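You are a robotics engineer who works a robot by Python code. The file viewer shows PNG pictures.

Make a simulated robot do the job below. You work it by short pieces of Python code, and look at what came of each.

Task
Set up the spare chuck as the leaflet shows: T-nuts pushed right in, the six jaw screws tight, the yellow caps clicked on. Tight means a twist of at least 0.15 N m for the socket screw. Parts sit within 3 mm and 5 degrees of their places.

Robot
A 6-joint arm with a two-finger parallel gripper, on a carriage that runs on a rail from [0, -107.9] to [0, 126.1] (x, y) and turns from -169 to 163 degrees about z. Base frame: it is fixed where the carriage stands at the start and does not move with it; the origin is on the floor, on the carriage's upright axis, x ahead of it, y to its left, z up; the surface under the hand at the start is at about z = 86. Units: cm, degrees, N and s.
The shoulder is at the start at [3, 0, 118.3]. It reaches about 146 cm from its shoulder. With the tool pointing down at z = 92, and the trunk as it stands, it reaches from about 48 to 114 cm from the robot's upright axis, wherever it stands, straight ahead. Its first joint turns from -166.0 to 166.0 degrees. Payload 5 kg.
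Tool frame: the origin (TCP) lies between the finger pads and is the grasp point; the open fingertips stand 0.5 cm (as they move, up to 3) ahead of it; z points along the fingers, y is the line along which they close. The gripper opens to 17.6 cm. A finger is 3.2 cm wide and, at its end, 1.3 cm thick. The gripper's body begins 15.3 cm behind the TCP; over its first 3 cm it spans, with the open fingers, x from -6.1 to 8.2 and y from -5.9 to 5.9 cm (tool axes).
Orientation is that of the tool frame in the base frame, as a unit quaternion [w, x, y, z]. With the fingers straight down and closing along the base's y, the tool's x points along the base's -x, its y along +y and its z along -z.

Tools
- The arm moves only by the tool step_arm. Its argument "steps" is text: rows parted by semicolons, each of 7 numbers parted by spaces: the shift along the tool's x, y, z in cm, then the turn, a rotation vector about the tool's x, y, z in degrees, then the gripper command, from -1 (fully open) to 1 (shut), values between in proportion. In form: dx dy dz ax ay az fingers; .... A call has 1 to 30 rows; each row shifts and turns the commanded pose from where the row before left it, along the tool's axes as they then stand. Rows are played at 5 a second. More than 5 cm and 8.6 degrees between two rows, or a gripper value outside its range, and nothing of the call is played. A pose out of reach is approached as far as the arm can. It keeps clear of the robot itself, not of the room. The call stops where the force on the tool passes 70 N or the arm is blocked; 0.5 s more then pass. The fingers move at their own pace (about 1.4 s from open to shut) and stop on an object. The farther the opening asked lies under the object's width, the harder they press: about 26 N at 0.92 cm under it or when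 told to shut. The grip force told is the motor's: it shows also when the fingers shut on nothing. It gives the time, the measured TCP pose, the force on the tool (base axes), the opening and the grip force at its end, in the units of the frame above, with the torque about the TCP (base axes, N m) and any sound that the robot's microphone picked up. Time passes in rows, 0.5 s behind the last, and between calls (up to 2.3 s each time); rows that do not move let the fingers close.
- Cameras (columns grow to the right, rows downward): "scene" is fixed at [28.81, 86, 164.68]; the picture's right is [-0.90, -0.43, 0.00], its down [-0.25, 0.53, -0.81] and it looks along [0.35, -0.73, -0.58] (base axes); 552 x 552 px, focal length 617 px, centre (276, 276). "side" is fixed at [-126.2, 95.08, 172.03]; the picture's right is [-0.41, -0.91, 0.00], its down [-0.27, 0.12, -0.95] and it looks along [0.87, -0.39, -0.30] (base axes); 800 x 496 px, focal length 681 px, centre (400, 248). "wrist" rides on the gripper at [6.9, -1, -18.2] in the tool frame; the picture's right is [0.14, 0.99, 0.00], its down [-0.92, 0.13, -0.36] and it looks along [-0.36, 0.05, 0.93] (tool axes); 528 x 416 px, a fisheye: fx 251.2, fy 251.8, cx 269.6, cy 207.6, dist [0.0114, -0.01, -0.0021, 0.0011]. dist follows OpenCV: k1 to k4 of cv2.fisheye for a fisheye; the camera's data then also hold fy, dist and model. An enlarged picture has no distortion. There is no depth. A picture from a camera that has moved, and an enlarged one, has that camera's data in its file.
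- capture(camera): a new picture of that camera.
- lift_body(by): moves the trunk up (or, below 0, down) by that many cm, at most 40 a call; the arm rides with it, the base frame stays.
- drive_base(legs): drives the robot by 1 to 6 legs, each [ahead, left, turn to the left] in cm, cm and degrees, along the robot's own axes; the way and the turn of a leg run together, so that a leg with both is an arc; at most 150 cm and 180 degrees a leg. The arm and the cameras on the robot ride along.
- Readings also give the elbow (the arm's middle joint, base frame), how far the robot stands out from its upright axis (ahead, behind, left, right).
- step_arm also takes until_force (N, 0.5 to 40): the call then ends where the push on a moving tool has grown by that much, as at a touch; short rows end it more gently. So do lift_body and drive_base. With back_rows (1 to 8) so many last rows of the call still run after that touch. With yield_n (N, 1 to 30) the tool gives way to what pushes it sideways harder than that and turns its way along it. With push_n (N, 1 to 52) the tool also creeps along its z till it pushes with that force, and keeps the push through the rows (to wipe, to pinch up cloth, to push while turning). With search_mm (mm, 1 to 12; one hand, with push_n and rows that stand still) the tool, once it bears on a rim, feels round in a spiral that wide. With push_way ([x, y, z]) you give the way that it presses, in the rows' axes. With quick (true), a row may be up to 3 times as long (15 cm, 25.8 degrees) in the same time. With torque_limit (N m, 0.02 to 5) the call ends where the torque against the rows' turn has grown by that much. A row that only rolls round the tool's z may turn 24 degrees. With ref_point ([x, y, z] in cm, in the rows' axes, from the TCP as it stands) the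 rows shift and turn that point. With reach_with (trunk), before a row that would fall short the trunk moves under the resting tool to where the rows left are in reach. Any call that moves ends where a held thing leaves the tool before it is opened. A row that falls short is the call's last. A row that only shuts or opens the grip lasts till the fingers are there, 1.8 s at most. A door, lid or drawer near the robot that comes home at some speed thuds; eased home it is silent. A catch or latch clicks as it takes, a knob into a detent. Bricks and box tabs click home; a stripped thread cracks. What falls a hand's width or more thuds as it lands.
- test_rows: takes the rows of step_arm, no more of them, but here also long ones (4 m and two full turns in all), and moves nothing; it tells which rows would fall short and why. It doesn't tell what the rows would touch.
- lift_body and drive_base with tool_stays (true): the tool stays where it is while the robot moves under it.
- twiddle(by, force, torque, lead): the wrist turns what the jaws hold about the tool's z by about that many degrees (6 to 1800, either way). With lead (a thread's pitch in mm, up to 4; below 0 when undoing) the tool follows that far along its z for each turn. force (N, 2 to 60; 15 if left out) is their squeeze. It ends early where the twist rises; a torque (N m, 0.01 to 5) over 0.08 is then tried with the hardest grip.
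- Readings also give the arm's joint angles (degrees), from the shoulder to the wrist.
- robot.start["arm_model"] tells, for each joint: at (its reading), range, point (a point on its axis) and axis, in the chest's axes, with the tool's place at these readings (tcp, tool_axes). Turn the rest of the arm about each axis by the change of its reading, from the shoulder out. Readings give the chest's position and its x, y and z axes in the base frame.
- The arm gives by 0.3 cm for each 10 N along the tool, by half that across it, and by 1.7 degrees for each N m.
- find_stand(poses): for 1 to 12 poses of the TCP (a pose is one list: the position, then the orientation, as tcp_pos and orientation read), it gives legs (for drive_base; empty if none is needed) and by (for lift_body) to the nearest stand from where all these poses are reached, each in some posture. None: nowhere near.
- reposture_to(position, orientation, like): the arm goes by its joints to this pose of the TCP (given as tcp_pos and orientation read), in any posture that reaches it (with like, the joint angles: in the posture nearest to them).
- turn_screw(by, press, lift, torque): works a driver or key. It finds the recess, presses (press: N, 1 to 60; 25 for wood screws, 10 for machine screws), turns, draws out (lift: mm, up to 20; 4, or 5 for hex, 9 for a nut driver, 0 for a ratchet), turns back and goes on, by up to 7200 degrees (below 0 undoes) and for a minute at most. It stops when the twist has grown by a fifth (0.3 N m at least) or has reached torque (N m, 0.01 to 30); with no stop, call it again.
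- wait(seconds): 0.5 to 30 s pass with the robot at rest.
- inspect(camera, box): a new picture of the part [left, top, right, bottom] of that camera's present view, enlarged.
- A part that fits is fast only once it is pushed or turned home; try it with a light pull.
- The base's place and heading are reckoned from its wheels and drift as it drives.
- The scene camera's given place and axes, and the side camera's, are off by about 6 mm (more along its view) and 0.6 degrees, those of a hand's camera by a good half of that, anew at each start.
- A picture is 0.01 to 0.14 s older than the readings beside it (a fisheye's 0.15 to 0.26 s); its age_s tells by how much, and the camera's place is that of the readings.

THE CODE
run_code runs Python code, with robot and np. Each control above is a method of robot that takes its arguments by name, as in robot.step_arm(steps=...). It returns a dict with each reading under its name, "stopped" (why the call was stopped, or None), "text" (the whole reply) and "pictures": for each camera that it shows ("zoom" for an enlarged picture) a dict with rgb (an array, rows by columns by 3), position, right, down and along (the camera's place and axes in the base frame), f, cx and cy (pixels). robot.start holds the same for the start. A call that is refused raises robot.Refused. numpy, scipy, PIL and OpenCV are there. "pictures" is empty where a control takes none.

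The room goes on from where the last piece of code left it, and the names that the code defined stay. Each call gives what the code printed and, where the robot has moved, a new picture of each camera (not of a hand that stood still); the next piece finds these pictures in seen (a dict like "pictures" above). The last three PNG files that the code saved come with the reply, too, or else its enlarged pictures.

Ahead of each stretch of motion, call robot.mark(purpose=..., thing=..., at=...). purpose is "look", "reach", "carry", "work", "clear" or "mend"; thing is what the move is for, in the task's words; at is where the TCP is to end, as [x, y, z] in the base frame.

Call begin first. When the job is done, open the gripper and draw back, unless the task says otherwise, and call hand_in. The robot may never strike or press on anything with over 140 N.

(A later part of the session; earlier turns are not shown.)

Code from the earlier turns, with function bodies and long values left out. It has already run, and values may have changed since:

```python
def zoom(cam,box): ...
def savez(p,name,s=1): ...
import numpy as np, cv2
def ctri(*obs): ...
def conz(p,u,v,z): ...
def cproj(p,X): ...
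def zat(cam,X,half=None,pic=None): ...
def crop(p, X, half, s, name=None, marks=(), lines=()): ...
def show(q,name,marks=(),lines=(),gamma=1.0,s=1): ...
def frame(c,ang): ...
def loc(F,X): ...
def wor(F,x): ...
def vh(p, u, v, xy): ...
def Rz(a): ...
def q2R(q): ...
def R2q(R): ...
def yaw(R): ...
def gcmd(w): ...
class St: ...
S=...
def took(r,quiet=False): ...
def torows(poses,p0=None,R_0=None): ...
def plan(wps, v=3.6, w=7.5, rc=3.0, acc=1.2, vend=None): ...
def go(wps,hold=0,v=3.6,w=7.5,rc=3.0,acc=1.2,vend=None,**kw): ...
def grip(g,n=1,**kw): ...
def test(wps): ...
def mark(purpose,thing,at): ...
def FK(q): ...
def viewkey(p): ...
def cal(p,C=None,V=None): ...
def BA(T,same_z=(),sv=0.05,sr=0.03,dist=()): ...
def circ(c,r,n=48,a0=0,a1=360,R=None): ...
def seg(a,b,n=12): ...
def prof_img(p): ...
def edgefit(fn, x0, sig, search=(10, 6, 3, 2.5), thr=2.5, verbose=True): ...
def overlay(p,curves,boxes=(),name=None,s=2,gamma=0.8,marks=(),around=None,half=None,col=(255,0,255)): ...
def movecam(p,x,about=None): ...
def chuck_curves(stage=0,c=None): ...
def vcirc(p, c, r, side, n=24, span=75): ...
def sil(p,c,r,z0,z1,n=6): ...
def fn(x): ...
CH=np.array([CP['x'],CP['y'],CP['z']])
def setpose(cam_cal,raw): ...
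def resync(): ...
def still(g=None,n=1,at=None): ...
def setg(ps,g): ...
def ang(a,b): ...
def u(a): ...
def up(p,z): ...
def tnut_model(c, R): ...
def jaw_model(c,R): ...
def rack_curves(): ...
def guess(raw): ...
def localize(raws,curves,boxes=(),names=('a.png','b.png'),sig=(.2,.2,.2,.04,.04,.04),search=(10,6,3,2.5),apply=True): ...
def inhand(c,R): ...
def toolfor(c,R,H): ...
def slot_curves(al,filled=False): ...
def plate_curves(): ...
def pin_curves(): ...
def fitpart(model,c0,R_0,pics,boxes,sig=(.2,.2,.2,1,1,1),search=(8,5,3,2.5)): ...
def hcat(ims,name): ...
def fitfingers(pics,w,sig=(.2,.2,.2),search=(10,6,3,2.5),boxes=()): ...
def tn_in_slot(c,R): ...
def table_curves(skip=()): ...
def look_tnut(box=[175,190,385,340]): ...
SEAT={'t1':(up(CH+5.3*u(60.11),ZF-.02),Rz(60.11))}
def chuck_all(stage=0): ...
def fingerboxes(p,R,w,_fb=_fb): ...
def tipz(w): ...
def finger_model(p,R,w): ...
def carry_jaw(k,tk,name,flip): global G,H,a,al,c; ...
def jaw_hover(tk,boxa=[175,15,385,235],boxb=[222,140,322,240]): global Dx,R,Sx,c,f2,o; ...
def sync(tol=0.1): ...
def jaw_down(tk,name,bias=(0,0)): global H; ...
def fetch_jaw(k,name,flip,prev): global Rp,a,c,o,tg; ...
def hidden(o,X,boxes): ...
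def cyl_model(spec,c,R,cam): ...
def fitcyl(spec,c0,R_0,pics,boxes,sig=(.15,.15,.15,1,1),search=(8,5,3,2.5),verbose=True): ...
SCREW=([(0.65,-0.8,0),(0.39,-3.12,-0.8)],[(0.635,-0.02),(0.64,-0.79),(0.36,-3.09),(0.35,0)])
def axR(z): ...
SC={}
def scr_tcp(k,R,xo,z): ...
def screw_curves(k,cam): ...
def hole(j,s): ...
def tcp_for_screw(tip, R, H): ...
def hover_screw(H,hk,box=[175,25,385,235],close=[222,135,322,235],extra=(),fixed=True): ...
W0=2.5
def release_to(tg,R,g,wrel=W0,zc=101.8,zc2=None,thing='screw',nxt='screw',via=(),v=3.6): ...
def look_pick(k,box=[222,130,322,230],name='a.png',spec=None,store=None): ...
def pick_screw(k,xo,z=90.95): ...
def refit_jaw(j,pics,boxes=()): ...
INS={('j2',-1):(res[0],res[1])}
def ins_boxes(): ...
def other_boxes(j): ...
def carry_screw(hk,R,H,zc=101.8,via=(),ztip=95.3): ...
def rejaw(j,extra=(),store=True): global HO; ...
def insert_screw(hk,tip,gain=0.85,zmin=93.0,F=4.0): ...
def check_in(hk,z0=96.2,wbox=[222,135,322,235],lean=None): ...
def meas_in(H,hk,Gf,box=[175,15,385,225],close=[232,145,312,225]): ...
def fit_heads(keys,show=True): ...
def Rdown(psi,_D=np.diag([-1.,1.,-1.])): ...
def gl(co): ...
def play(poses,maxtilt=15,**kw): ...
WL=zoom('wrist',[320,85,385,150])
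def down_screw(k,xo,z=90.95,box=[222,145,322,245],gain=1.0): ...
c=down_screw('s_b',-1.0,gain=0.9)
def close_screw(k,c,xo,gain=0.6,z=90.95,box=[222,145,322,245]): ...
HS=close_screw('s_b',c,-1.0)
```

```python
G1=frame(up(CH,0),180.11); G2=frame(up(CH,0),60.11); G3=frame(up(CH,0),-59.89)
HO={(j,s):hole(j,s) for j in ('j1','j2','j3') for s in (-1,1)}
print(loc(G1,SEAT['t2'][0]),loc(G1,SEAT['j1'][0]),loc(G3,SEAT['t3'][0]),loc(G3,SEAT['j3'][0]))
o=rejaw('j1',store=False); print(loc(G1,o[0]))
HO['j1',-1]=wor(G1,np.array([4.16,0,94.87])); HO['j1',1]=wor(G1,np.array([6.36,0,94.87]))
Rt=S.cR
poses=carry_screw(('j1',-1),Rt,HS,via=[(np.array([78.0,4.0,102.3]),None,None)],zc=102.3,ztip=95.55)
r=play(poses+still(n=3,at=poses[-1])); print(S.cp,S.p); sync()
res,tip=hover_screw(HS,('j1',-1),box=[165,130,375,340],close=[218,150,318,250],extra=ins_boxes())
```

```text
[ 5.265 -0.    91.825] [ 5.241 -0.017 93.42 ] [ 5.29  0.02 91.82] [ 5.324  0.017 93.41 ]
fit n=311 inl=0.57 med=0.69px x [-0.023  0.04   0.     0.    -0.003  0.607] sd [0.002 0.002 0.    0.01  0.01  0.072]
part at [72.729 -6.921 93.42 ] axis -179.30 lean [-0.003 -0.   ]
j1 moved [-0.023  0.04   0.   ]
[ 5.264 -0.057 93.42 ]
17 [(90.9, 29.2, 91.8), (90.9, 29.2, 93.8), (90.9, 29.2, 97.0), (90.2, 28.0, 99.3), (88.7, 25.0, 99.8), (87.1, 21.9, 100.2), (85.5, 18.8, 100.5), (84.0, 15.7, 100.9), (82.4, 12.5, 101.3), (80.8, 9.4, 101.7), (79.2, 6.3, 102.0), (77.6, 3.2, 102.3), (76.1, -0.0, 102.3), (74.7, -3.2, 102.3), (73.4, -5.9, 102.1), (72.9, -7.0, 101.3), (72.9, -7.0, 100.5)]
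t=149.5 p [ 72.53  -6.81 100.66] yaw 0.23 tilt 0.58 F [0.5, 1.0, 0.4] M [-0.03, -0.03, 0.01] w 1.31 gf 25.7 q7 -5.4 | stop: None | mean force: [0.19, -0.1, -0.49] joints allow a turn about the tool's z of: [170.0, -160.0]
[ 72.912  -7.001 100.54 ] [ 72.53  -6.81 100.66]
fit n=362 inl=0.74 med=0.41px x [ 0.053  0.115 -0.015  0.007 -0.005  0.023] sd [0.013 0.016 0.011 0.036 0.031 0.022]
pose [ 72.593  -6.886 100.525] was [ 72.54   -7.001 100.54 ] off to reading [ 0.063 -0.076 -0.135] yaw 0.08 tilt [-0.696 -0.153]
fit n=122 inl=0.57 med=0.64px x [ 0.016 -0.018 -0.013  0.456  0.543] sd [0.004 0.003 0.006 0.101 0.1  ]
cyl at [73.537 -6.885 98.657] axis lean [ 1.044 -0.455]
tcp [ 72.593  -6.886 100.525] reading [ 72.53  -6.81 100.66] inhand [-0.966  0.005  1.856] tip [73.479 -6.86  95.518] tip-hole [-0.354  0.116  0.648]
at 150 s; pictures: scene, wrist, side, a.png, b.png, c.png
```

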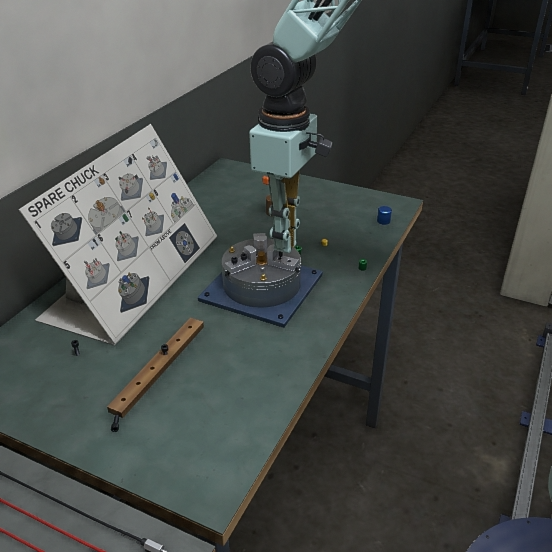

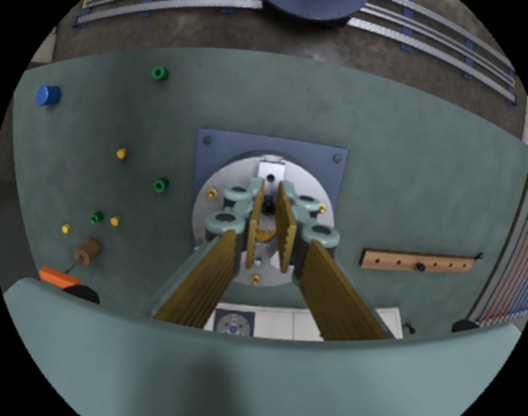

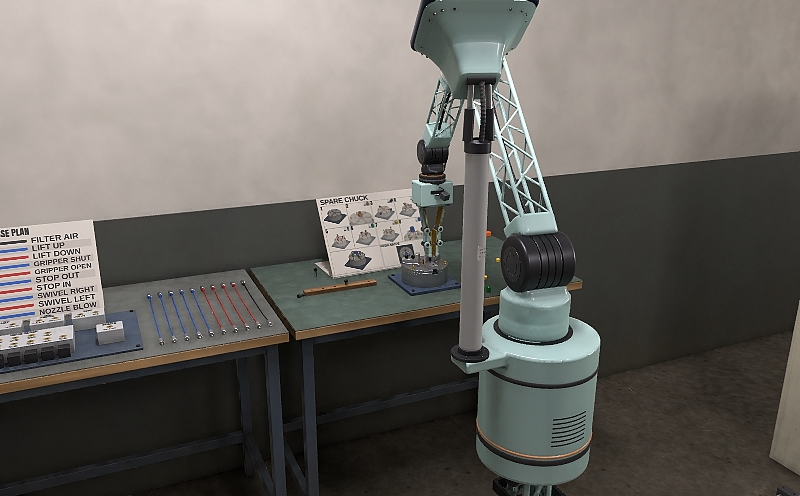

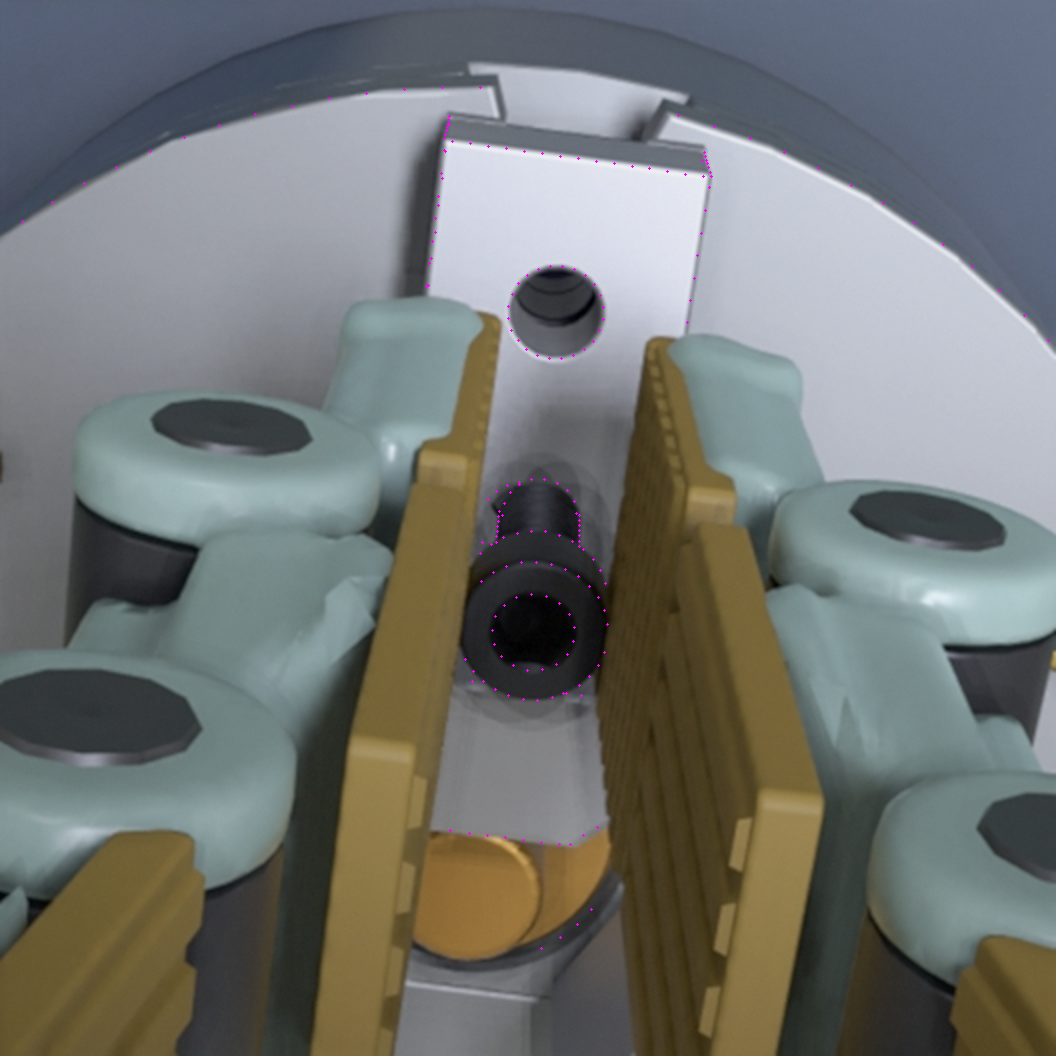

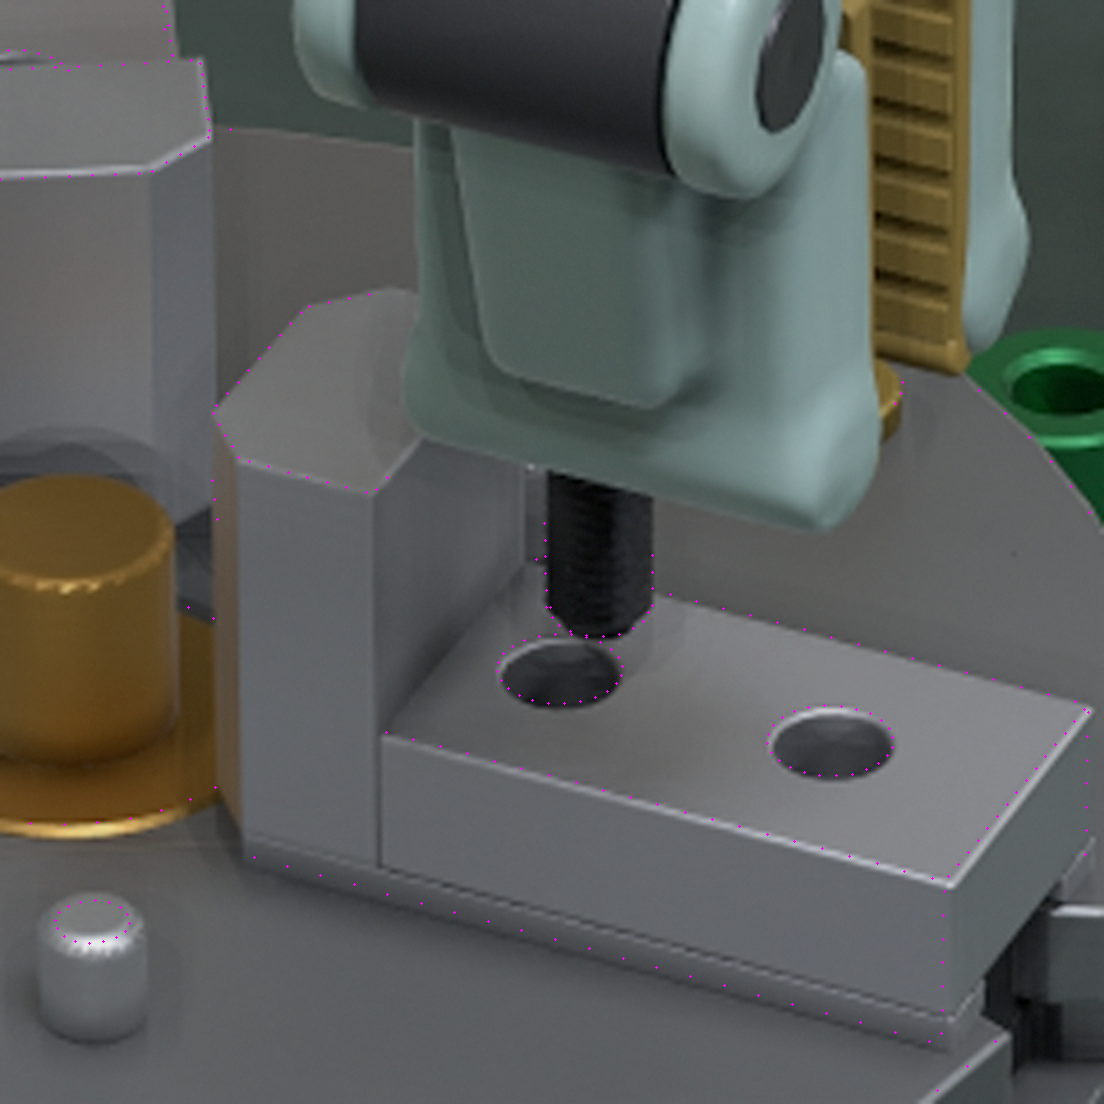

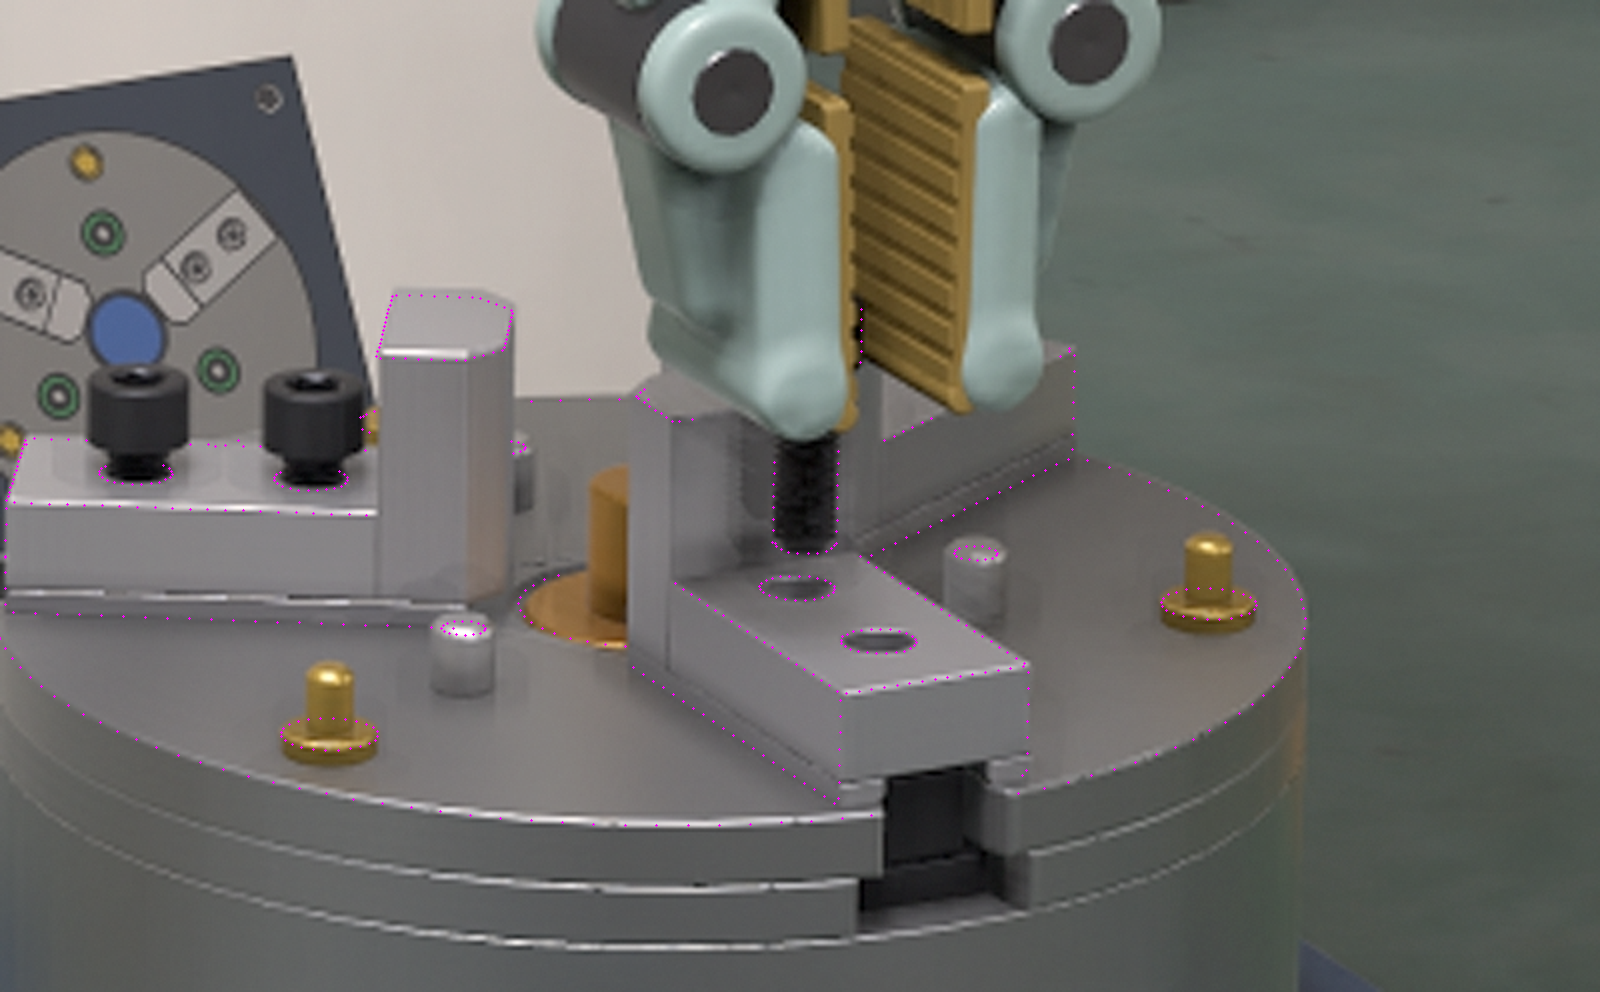

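```python
def trim(hk,tip,gain=0.75,ztip=95.08):
    d=(HO[hk]-tip)*gain; tg=S.cp+np.array([d[0],d[1],ztip-tip[2]]); mark('carry','screw',tg)
    return play([(tg,S.cR,S.g)]+still(n=2,at=(tg,S.cR,S.g)))
HS=inhand(res[0],res[1]); r=trim(('j1',-1),tip)
res,tip=hover_screw(HS,('j1',-1),box=[165,130,375,340],close=[218,150,318,250],extra=ins_boxes())
```

```text
t=150.2 p [ 72.92  -6.96 100.11] yaw 0.23 tilt 0.58 F [-0.4, 0.1, 0.7] M [-0.03, -0.04, -0.01] w 1.31 gf 26.4 q7 -5.5 | stop: None | mean force: [0.21, 0.05, -0.24] joints allow a turn about the tool's z of: [170.0, -160.0]
fit n=389 inl=0.71 med=0.41px x [ 0.045 -0.038 -0.067 -0.004  0.089 -0.012] sd [0.013 0.015 0.011 0.036 0.031 0.022]
pose [ 72.903  -7.011 100.02 ] was [ 72.858  -6.973 100.087] off to reading [-0.017 -0.051 -0.09 ] yaw 0.14 tilt [-0.57  -0.078]
fit n=122 inl=0.63 med=0.57px x [-0.063 -0.003  0.063 -0.133 -0.866] sd [0.004 0.004 0.006 0.101 0.098]
cyl at [73.788 -7.009 98.217] axis lean [ 0.052 -0.396]
tcp [ 72.903  -7.011 100.02 ] reading [ 72.92  -6.96 100.11] inhand [-0.902  0.002  1.794] tip [73.785 -6.988 95.077] tip-hole [-0.048 -0.012  0.207]
at 150 s; pictures: scene, wrist, side, a.png, b.png, c.png
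```

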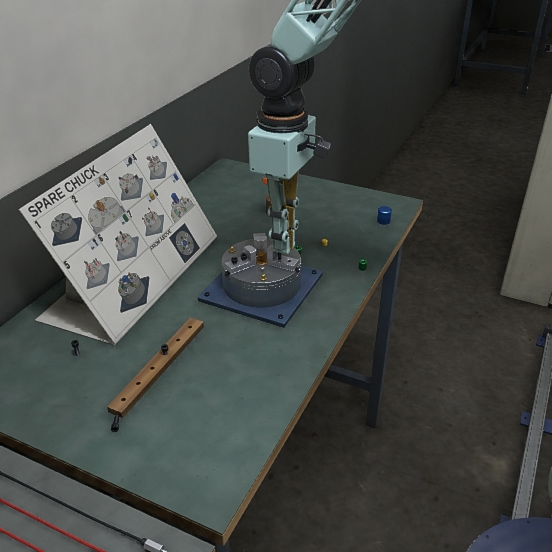

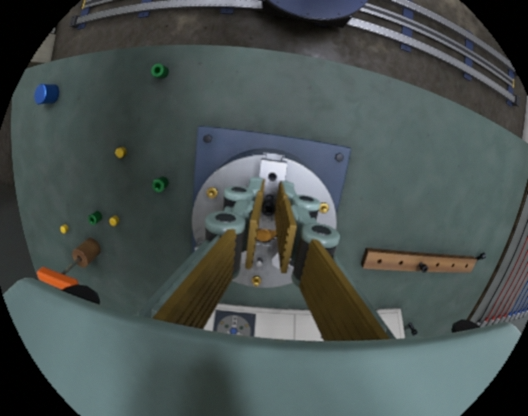

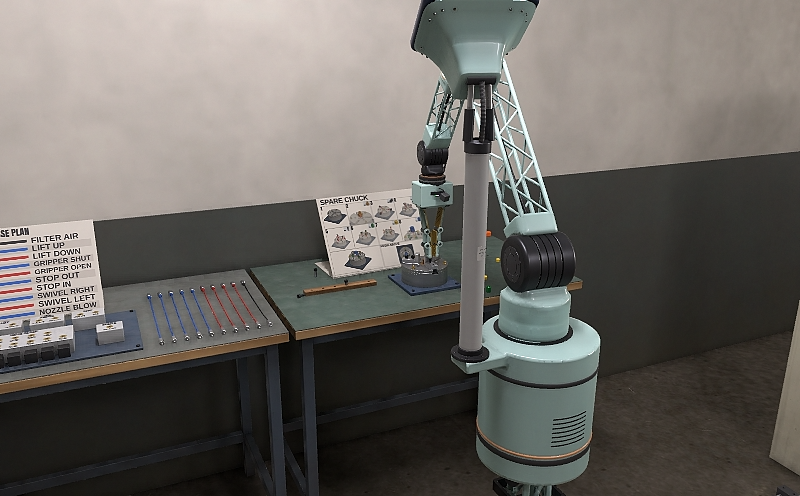

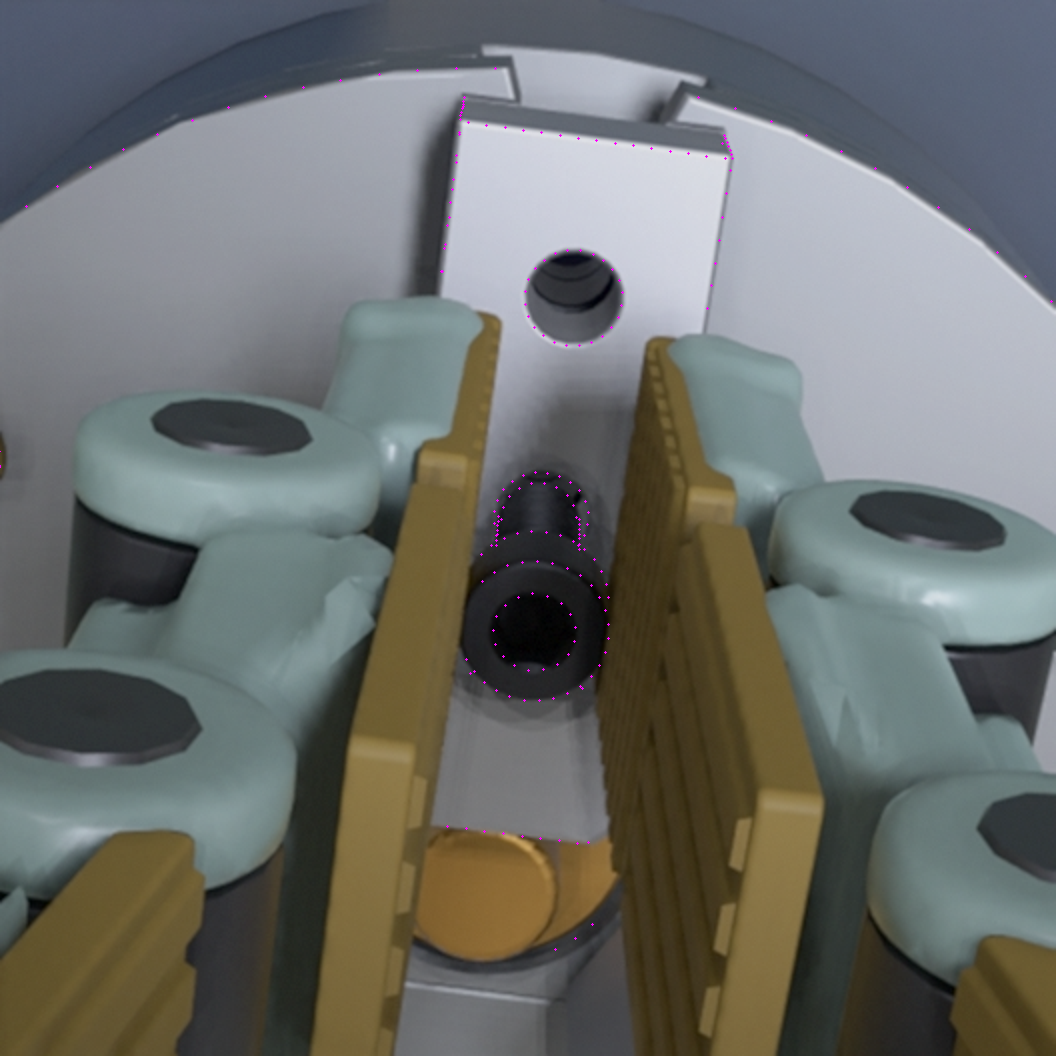

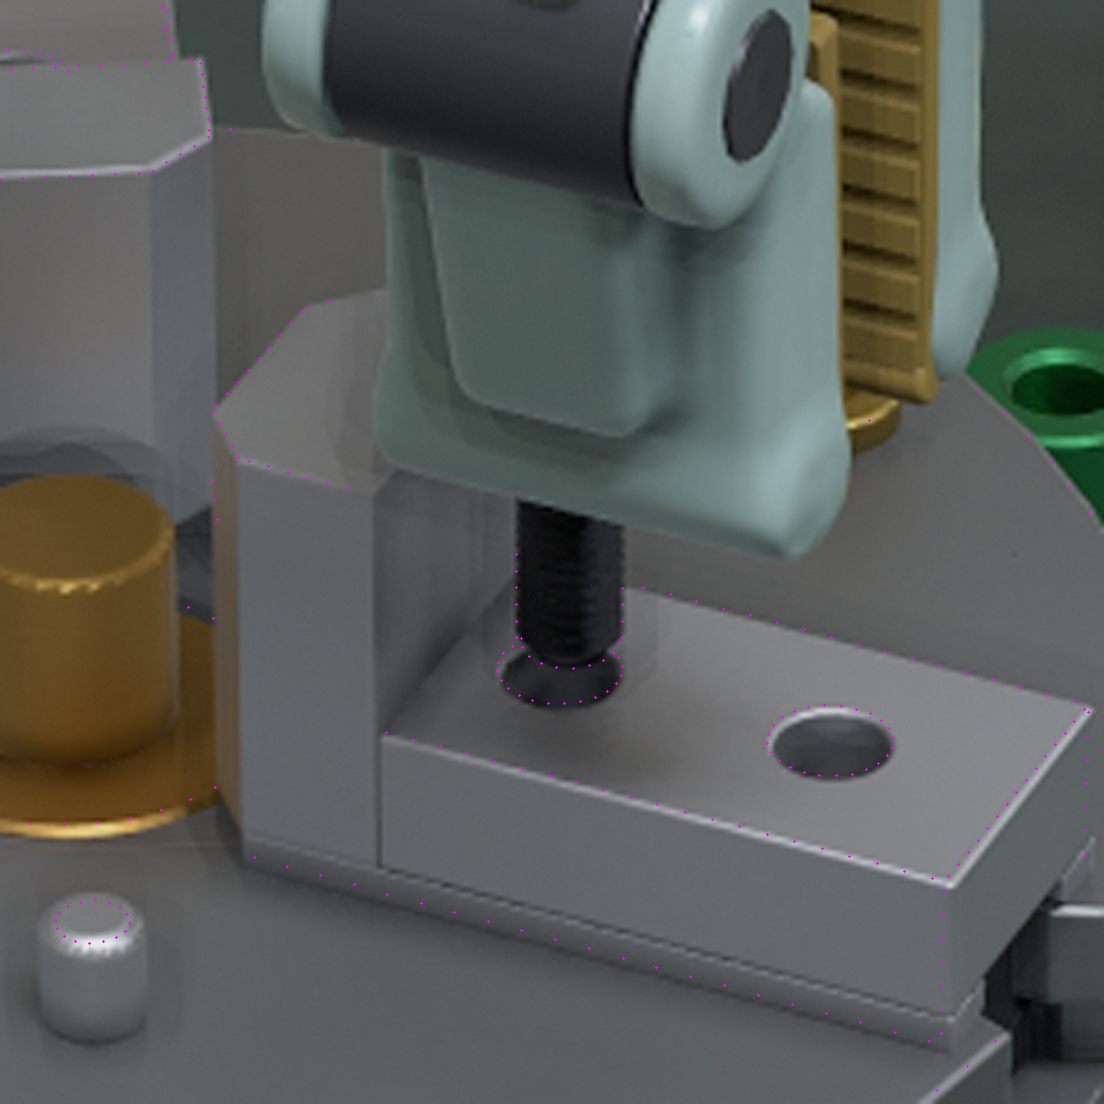

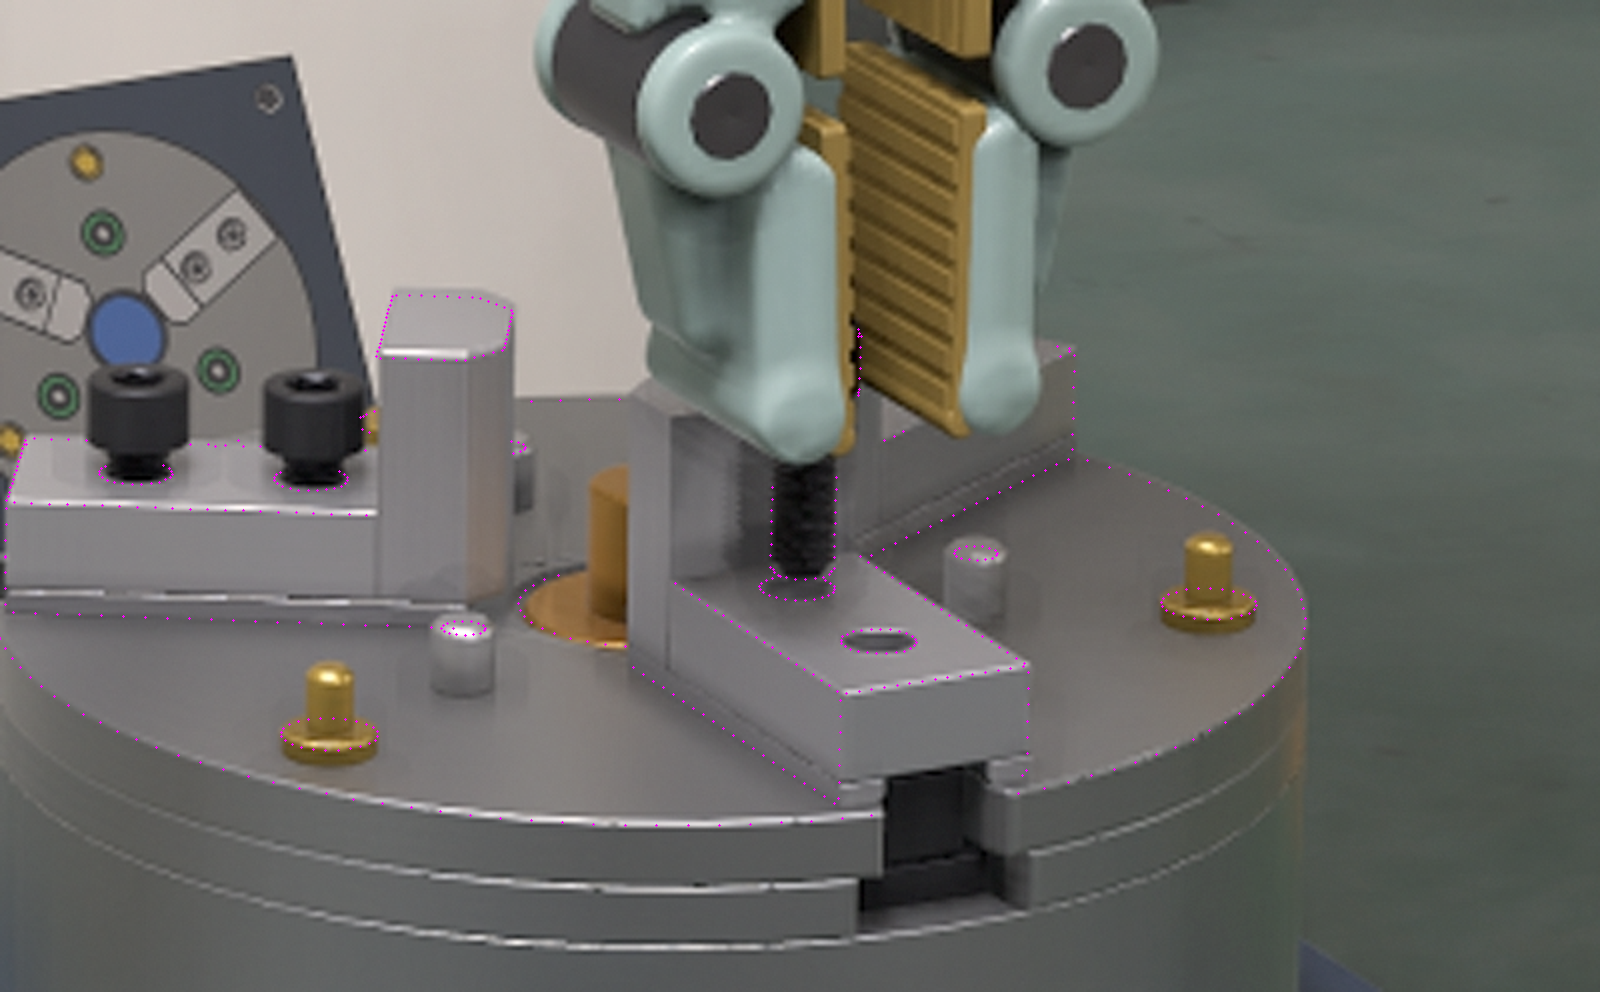

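```python
HS=inhand(res[0],res[1])
def insert_screw(hk,tip,gain=0.5,zmin=93.05,F=4.0,wbox=[218,150,318,250]):
    d=(HO[hk]-tip)*gain; z0=S.cp[2]; zt0=tip[2]
    p1=S.cp+np.array([d[0],d[1],-(zt0-95.0) if zt0>95.0 else 0]); zend=z0-(zt0-zmin)
    mark('carry','screw',up(p1[:2],zend))
    poses=[(p1,S.cR,1.0)]+[(up(p1[:2],z),S.cR,1.0) for z in np.linspace(p1[2],zend,7)[1:]]
    poses+=poses[-1:]
    z_r=S.p[2]
    r=play(poses,until_force=F); sync()
    print('tip z',zt0+S.p[2]-z_r)
    savez(zat('scene',up(HO[hk][:2],96),half=20),'b.png',1.5)
    savez(zoom('wrist',wbox),'a.png',1.5)
    return r
r=insert_screw(('j1',-1),tip)
```

```text
t=152.0 p [73.04 -6.88 98.17] yaw 0.11 tilt 0.57 F [0.3, -0.9, -0.2] M [-0.02, 0.02, -0.02] w 1.31 gf 25.9 q7 -5.4 | stop: None | joints allow a turn about the tool's z of: [170.0, -160.0]
tip z 93.13698249937535
at 152 s; pictures: scene, wrist, side, b.png, a.png
```

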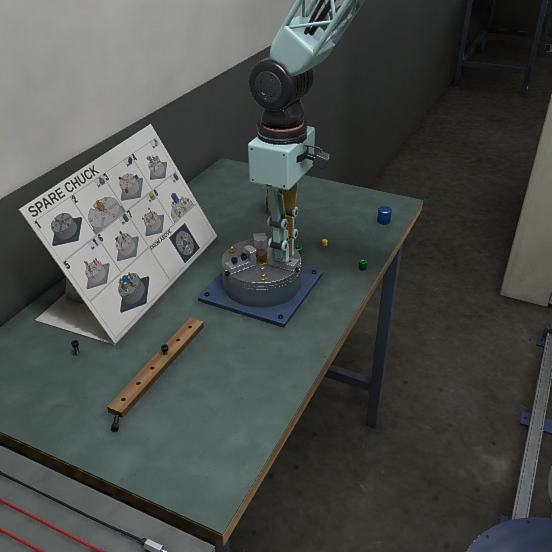

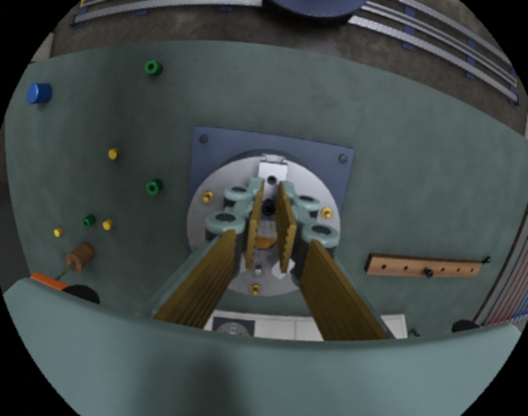

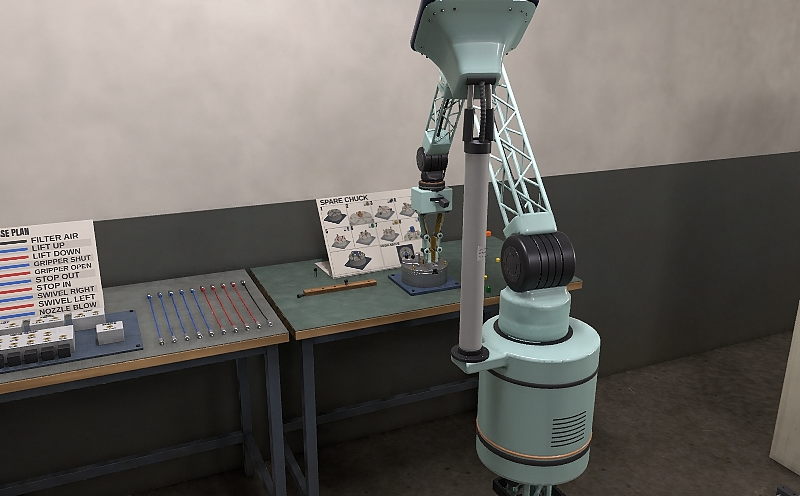

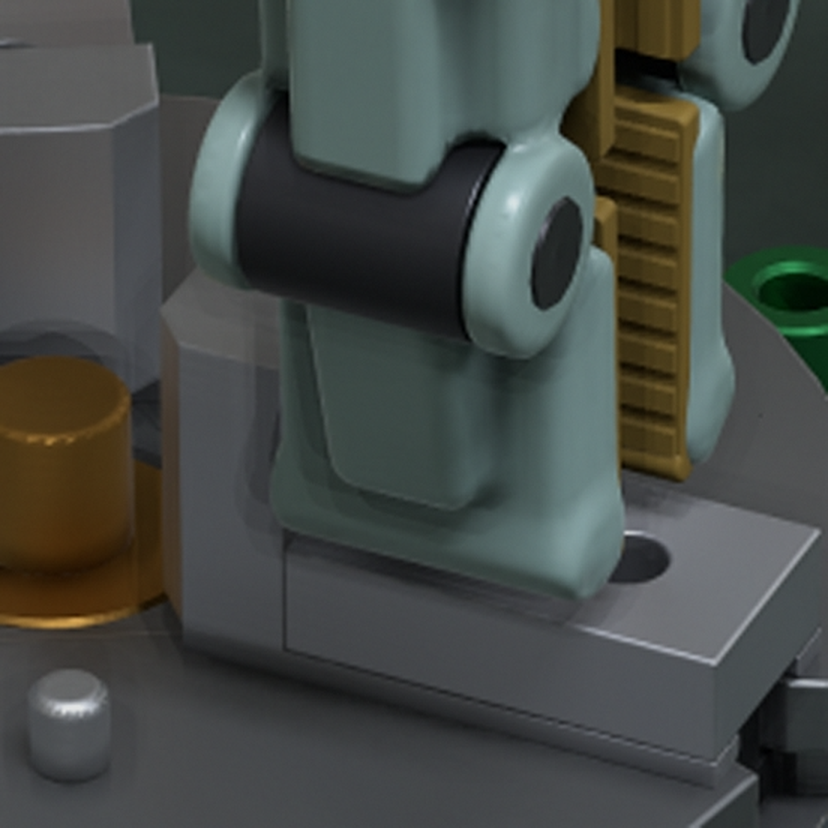

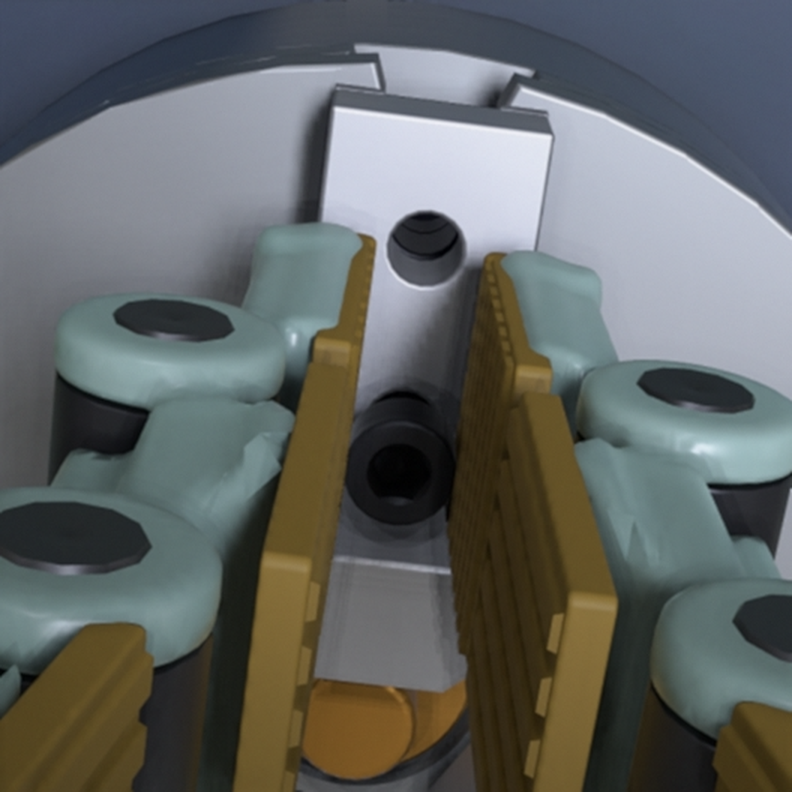

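```python
INS[('j1',-1)]=(up(HO['j1',-1][:2],96.12),np.eye(3))
Rc=Rdown(-45)
tg=scr_tcp('s_c',Rc,-0.8,94.2); print(tg,Rc.round(2))
r=release_to(tg,Rc,gcmd(W0),zc=101.5,zc2=98.8)
c=look_pick('s_c',box=[220,145,320,245])
fit_heads([('j1',-1)])
o=rejaw('j1',store=False); print(loc(G1,o[0]))
```

```text
[98.978 27.173 94.2  ] [[-0.71  0.71  0.  ]
 [ 0.71  0.71  0.  ]
 [ 0.    0.   -1.  ]]
t=152.8 p [73.06 -6.89 98.16] yaw 0.11 tilt 0.57 F [-0.1, -0.6, 0.3] M [-0.04, 0.0, 0.0] w 2.49 gf 0.0 q7 -5.4 | stop: None | mean force: [-0.16, -0.16, -0.09] joints allow a turn about the tool's z of: [170.0, -160.0]
17 [(72.9, -7.0, 98.8), (73.1, -6.7, 100.5), (74.4, -5.0, 101.3), (76.6, -2.2, 101.1), (78.7, 0.6, 100.9)]
t=156.9 p [99.22 27.47 94.27] yaw -44.92 tilt 0.47 F [0.2, 0.2, -1.1] M [-0.02, 0.03, 0.0] w 2.49 gf 0.1 q7 61.1 | stop: None | mean force: [0.35, -0.13, -0.22] joints allow a turn about the tool's z of: [110.0, -230.0]
fit n=88 inl=0.59 med=0.68px x [ 0.043 -0.027  0.     0.    -0.   ] sd [0.004 0.004 0.01  0.01  0.01 ]
cyl at [99.586 26.58  89.179] axis lean [-0. -0.]
in hand [-0.821 -0.169  5.027]
('j1', -1) [73.777 -6.925 96.085] [ 4.216 -0.052 96.085]
fit n=289 inl=0.59 med=0.53px x [-0.022  0.018  0.     0.001 -0.005  0.587] sd [0.002 0.002 0.    0.01  0.01  0.072]
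part at [72.73  -6.943 93.42 ] axis -179.32 lean [-0.005 -0.001]
j1 moved [-0.022  0.018  0.   ]
[ 5.263 -0.035 93.42 ]
at 157 s; pictures: scene, wrist, side, a.png, b.png, c.png
```

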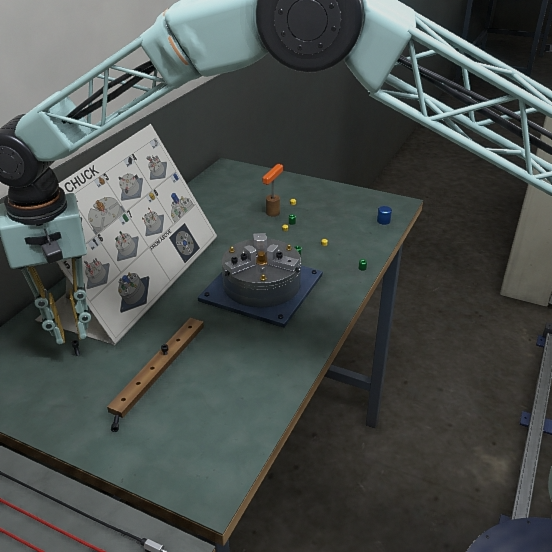

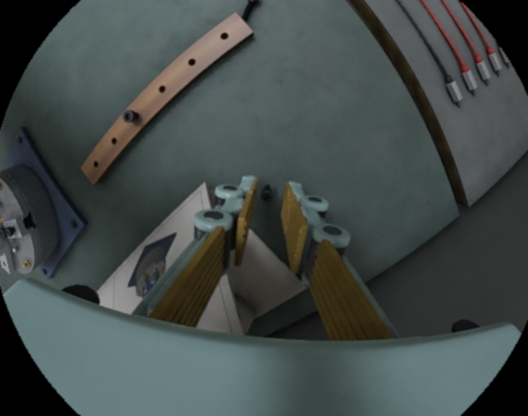

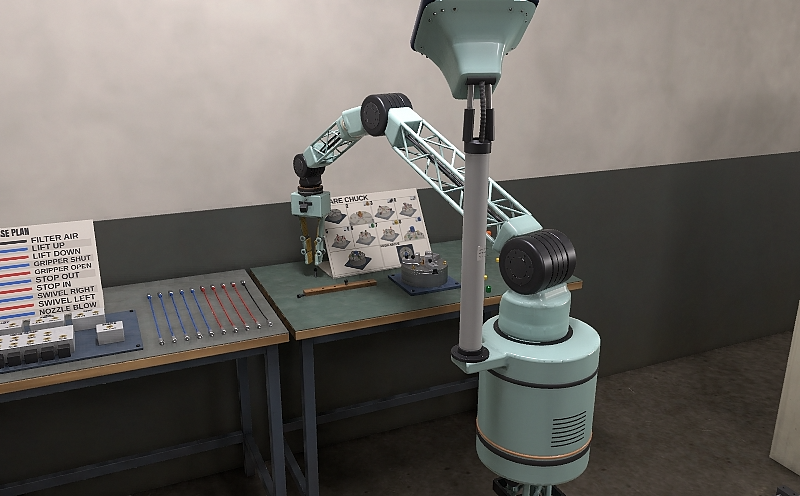

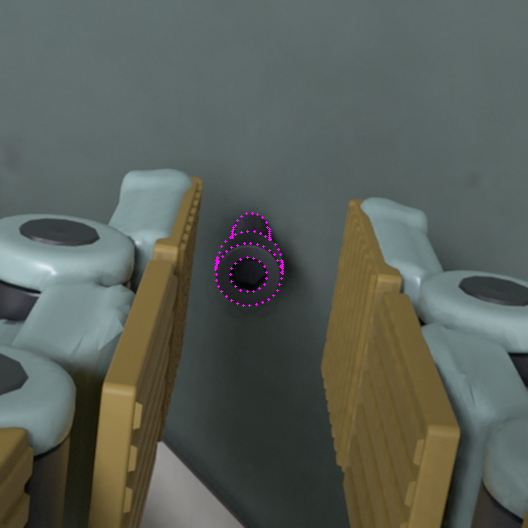

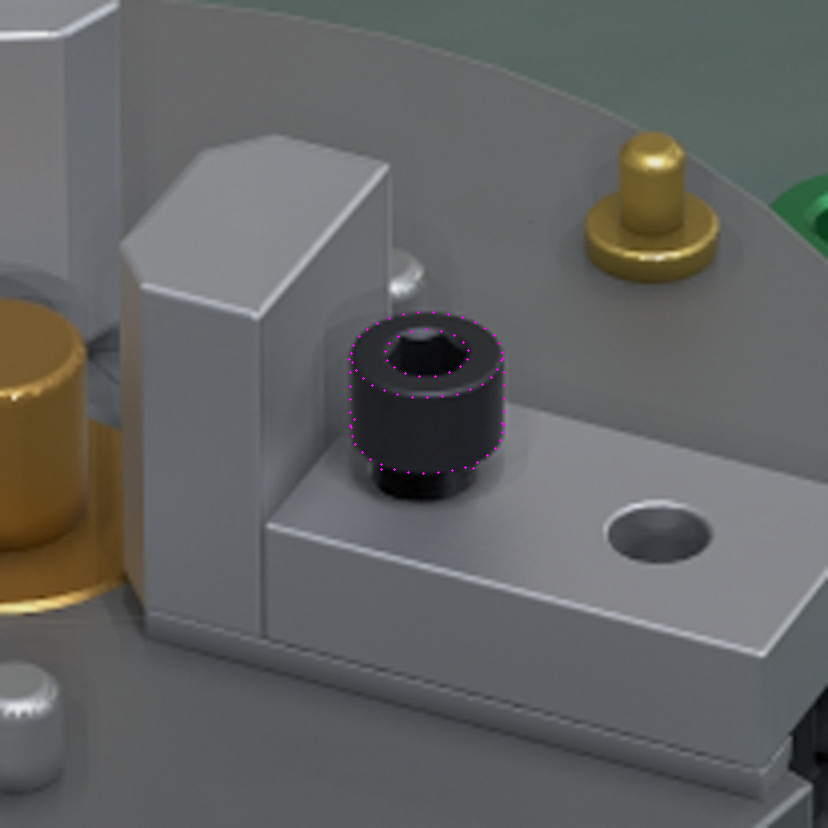

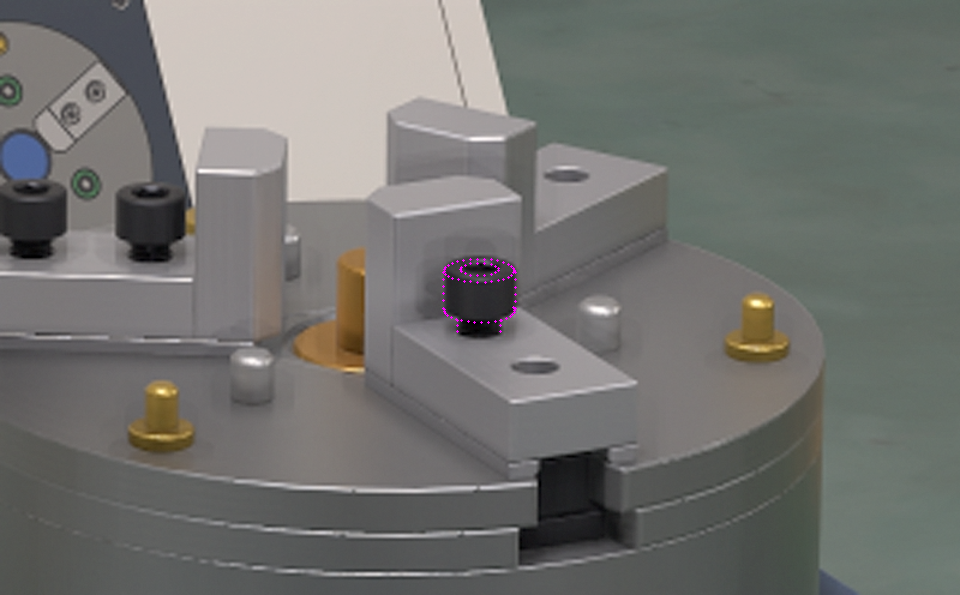

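```python
SC['s_c']=(c,np.eye(3))
c=down_screw('s_c',-0.8,gain=0.7)
h=S.cR.T@(c-S.cp); print(h)
if abs(h[1])<0.3: HS=close_screw('s_c',c,-0.8)
```

```text
t=158.1 p [99.35 27.26 91.1 ] yaw -44.92 tilt 0.47 F [0.5, 0.6, 0.6] M [0.03, -0.02, -0.01] w 2.49 gf 0.0 q7 61.0 | stop: None | mean force: [0.07, -0.12, -0.51] joints allow a turn about the tool's z of: [110.0, -230.0]
fit n=80 inl=0.56 med=0.57px x [ 0.03   0.08   0.001  0.    -0.   ] sd [0.004 0.004 0.01  0.01  0.01 ]
cyl at [99.616 26.661 89.179] axis lean [-0. -0.]
in hand [-0.63  -0.124  1.775]
[-0.63  -0.124  1.775]
t=159.5 p [99.2  27.4  91.12] yaw -45.54 tilt 0.32 F [0.4, -0.7, 0.4] M [-0.01, 0.02, -0.02] w 1.33 gf 25.4 q7 61.6 | stop: None | mean force: [0.01, 0.16, -0.1] joints allow a turn about the tool's z of: [110.0, -230.0]
fit n=78 inl=0.68 med=0.48px x [ 0.066  0.018  0.004 -1.59   0.982] sd [0.007 0.006 0.02  0.195 0.147]
cyl at [99.683 26.679 89.184] axis lean [0.982 1.59 ]
in hand [-0.765  0.011  1.77 ] axis [ 0.003  0.03  -1.   ]
at 160 s; pictures: scene, wrist, side, a.png
```

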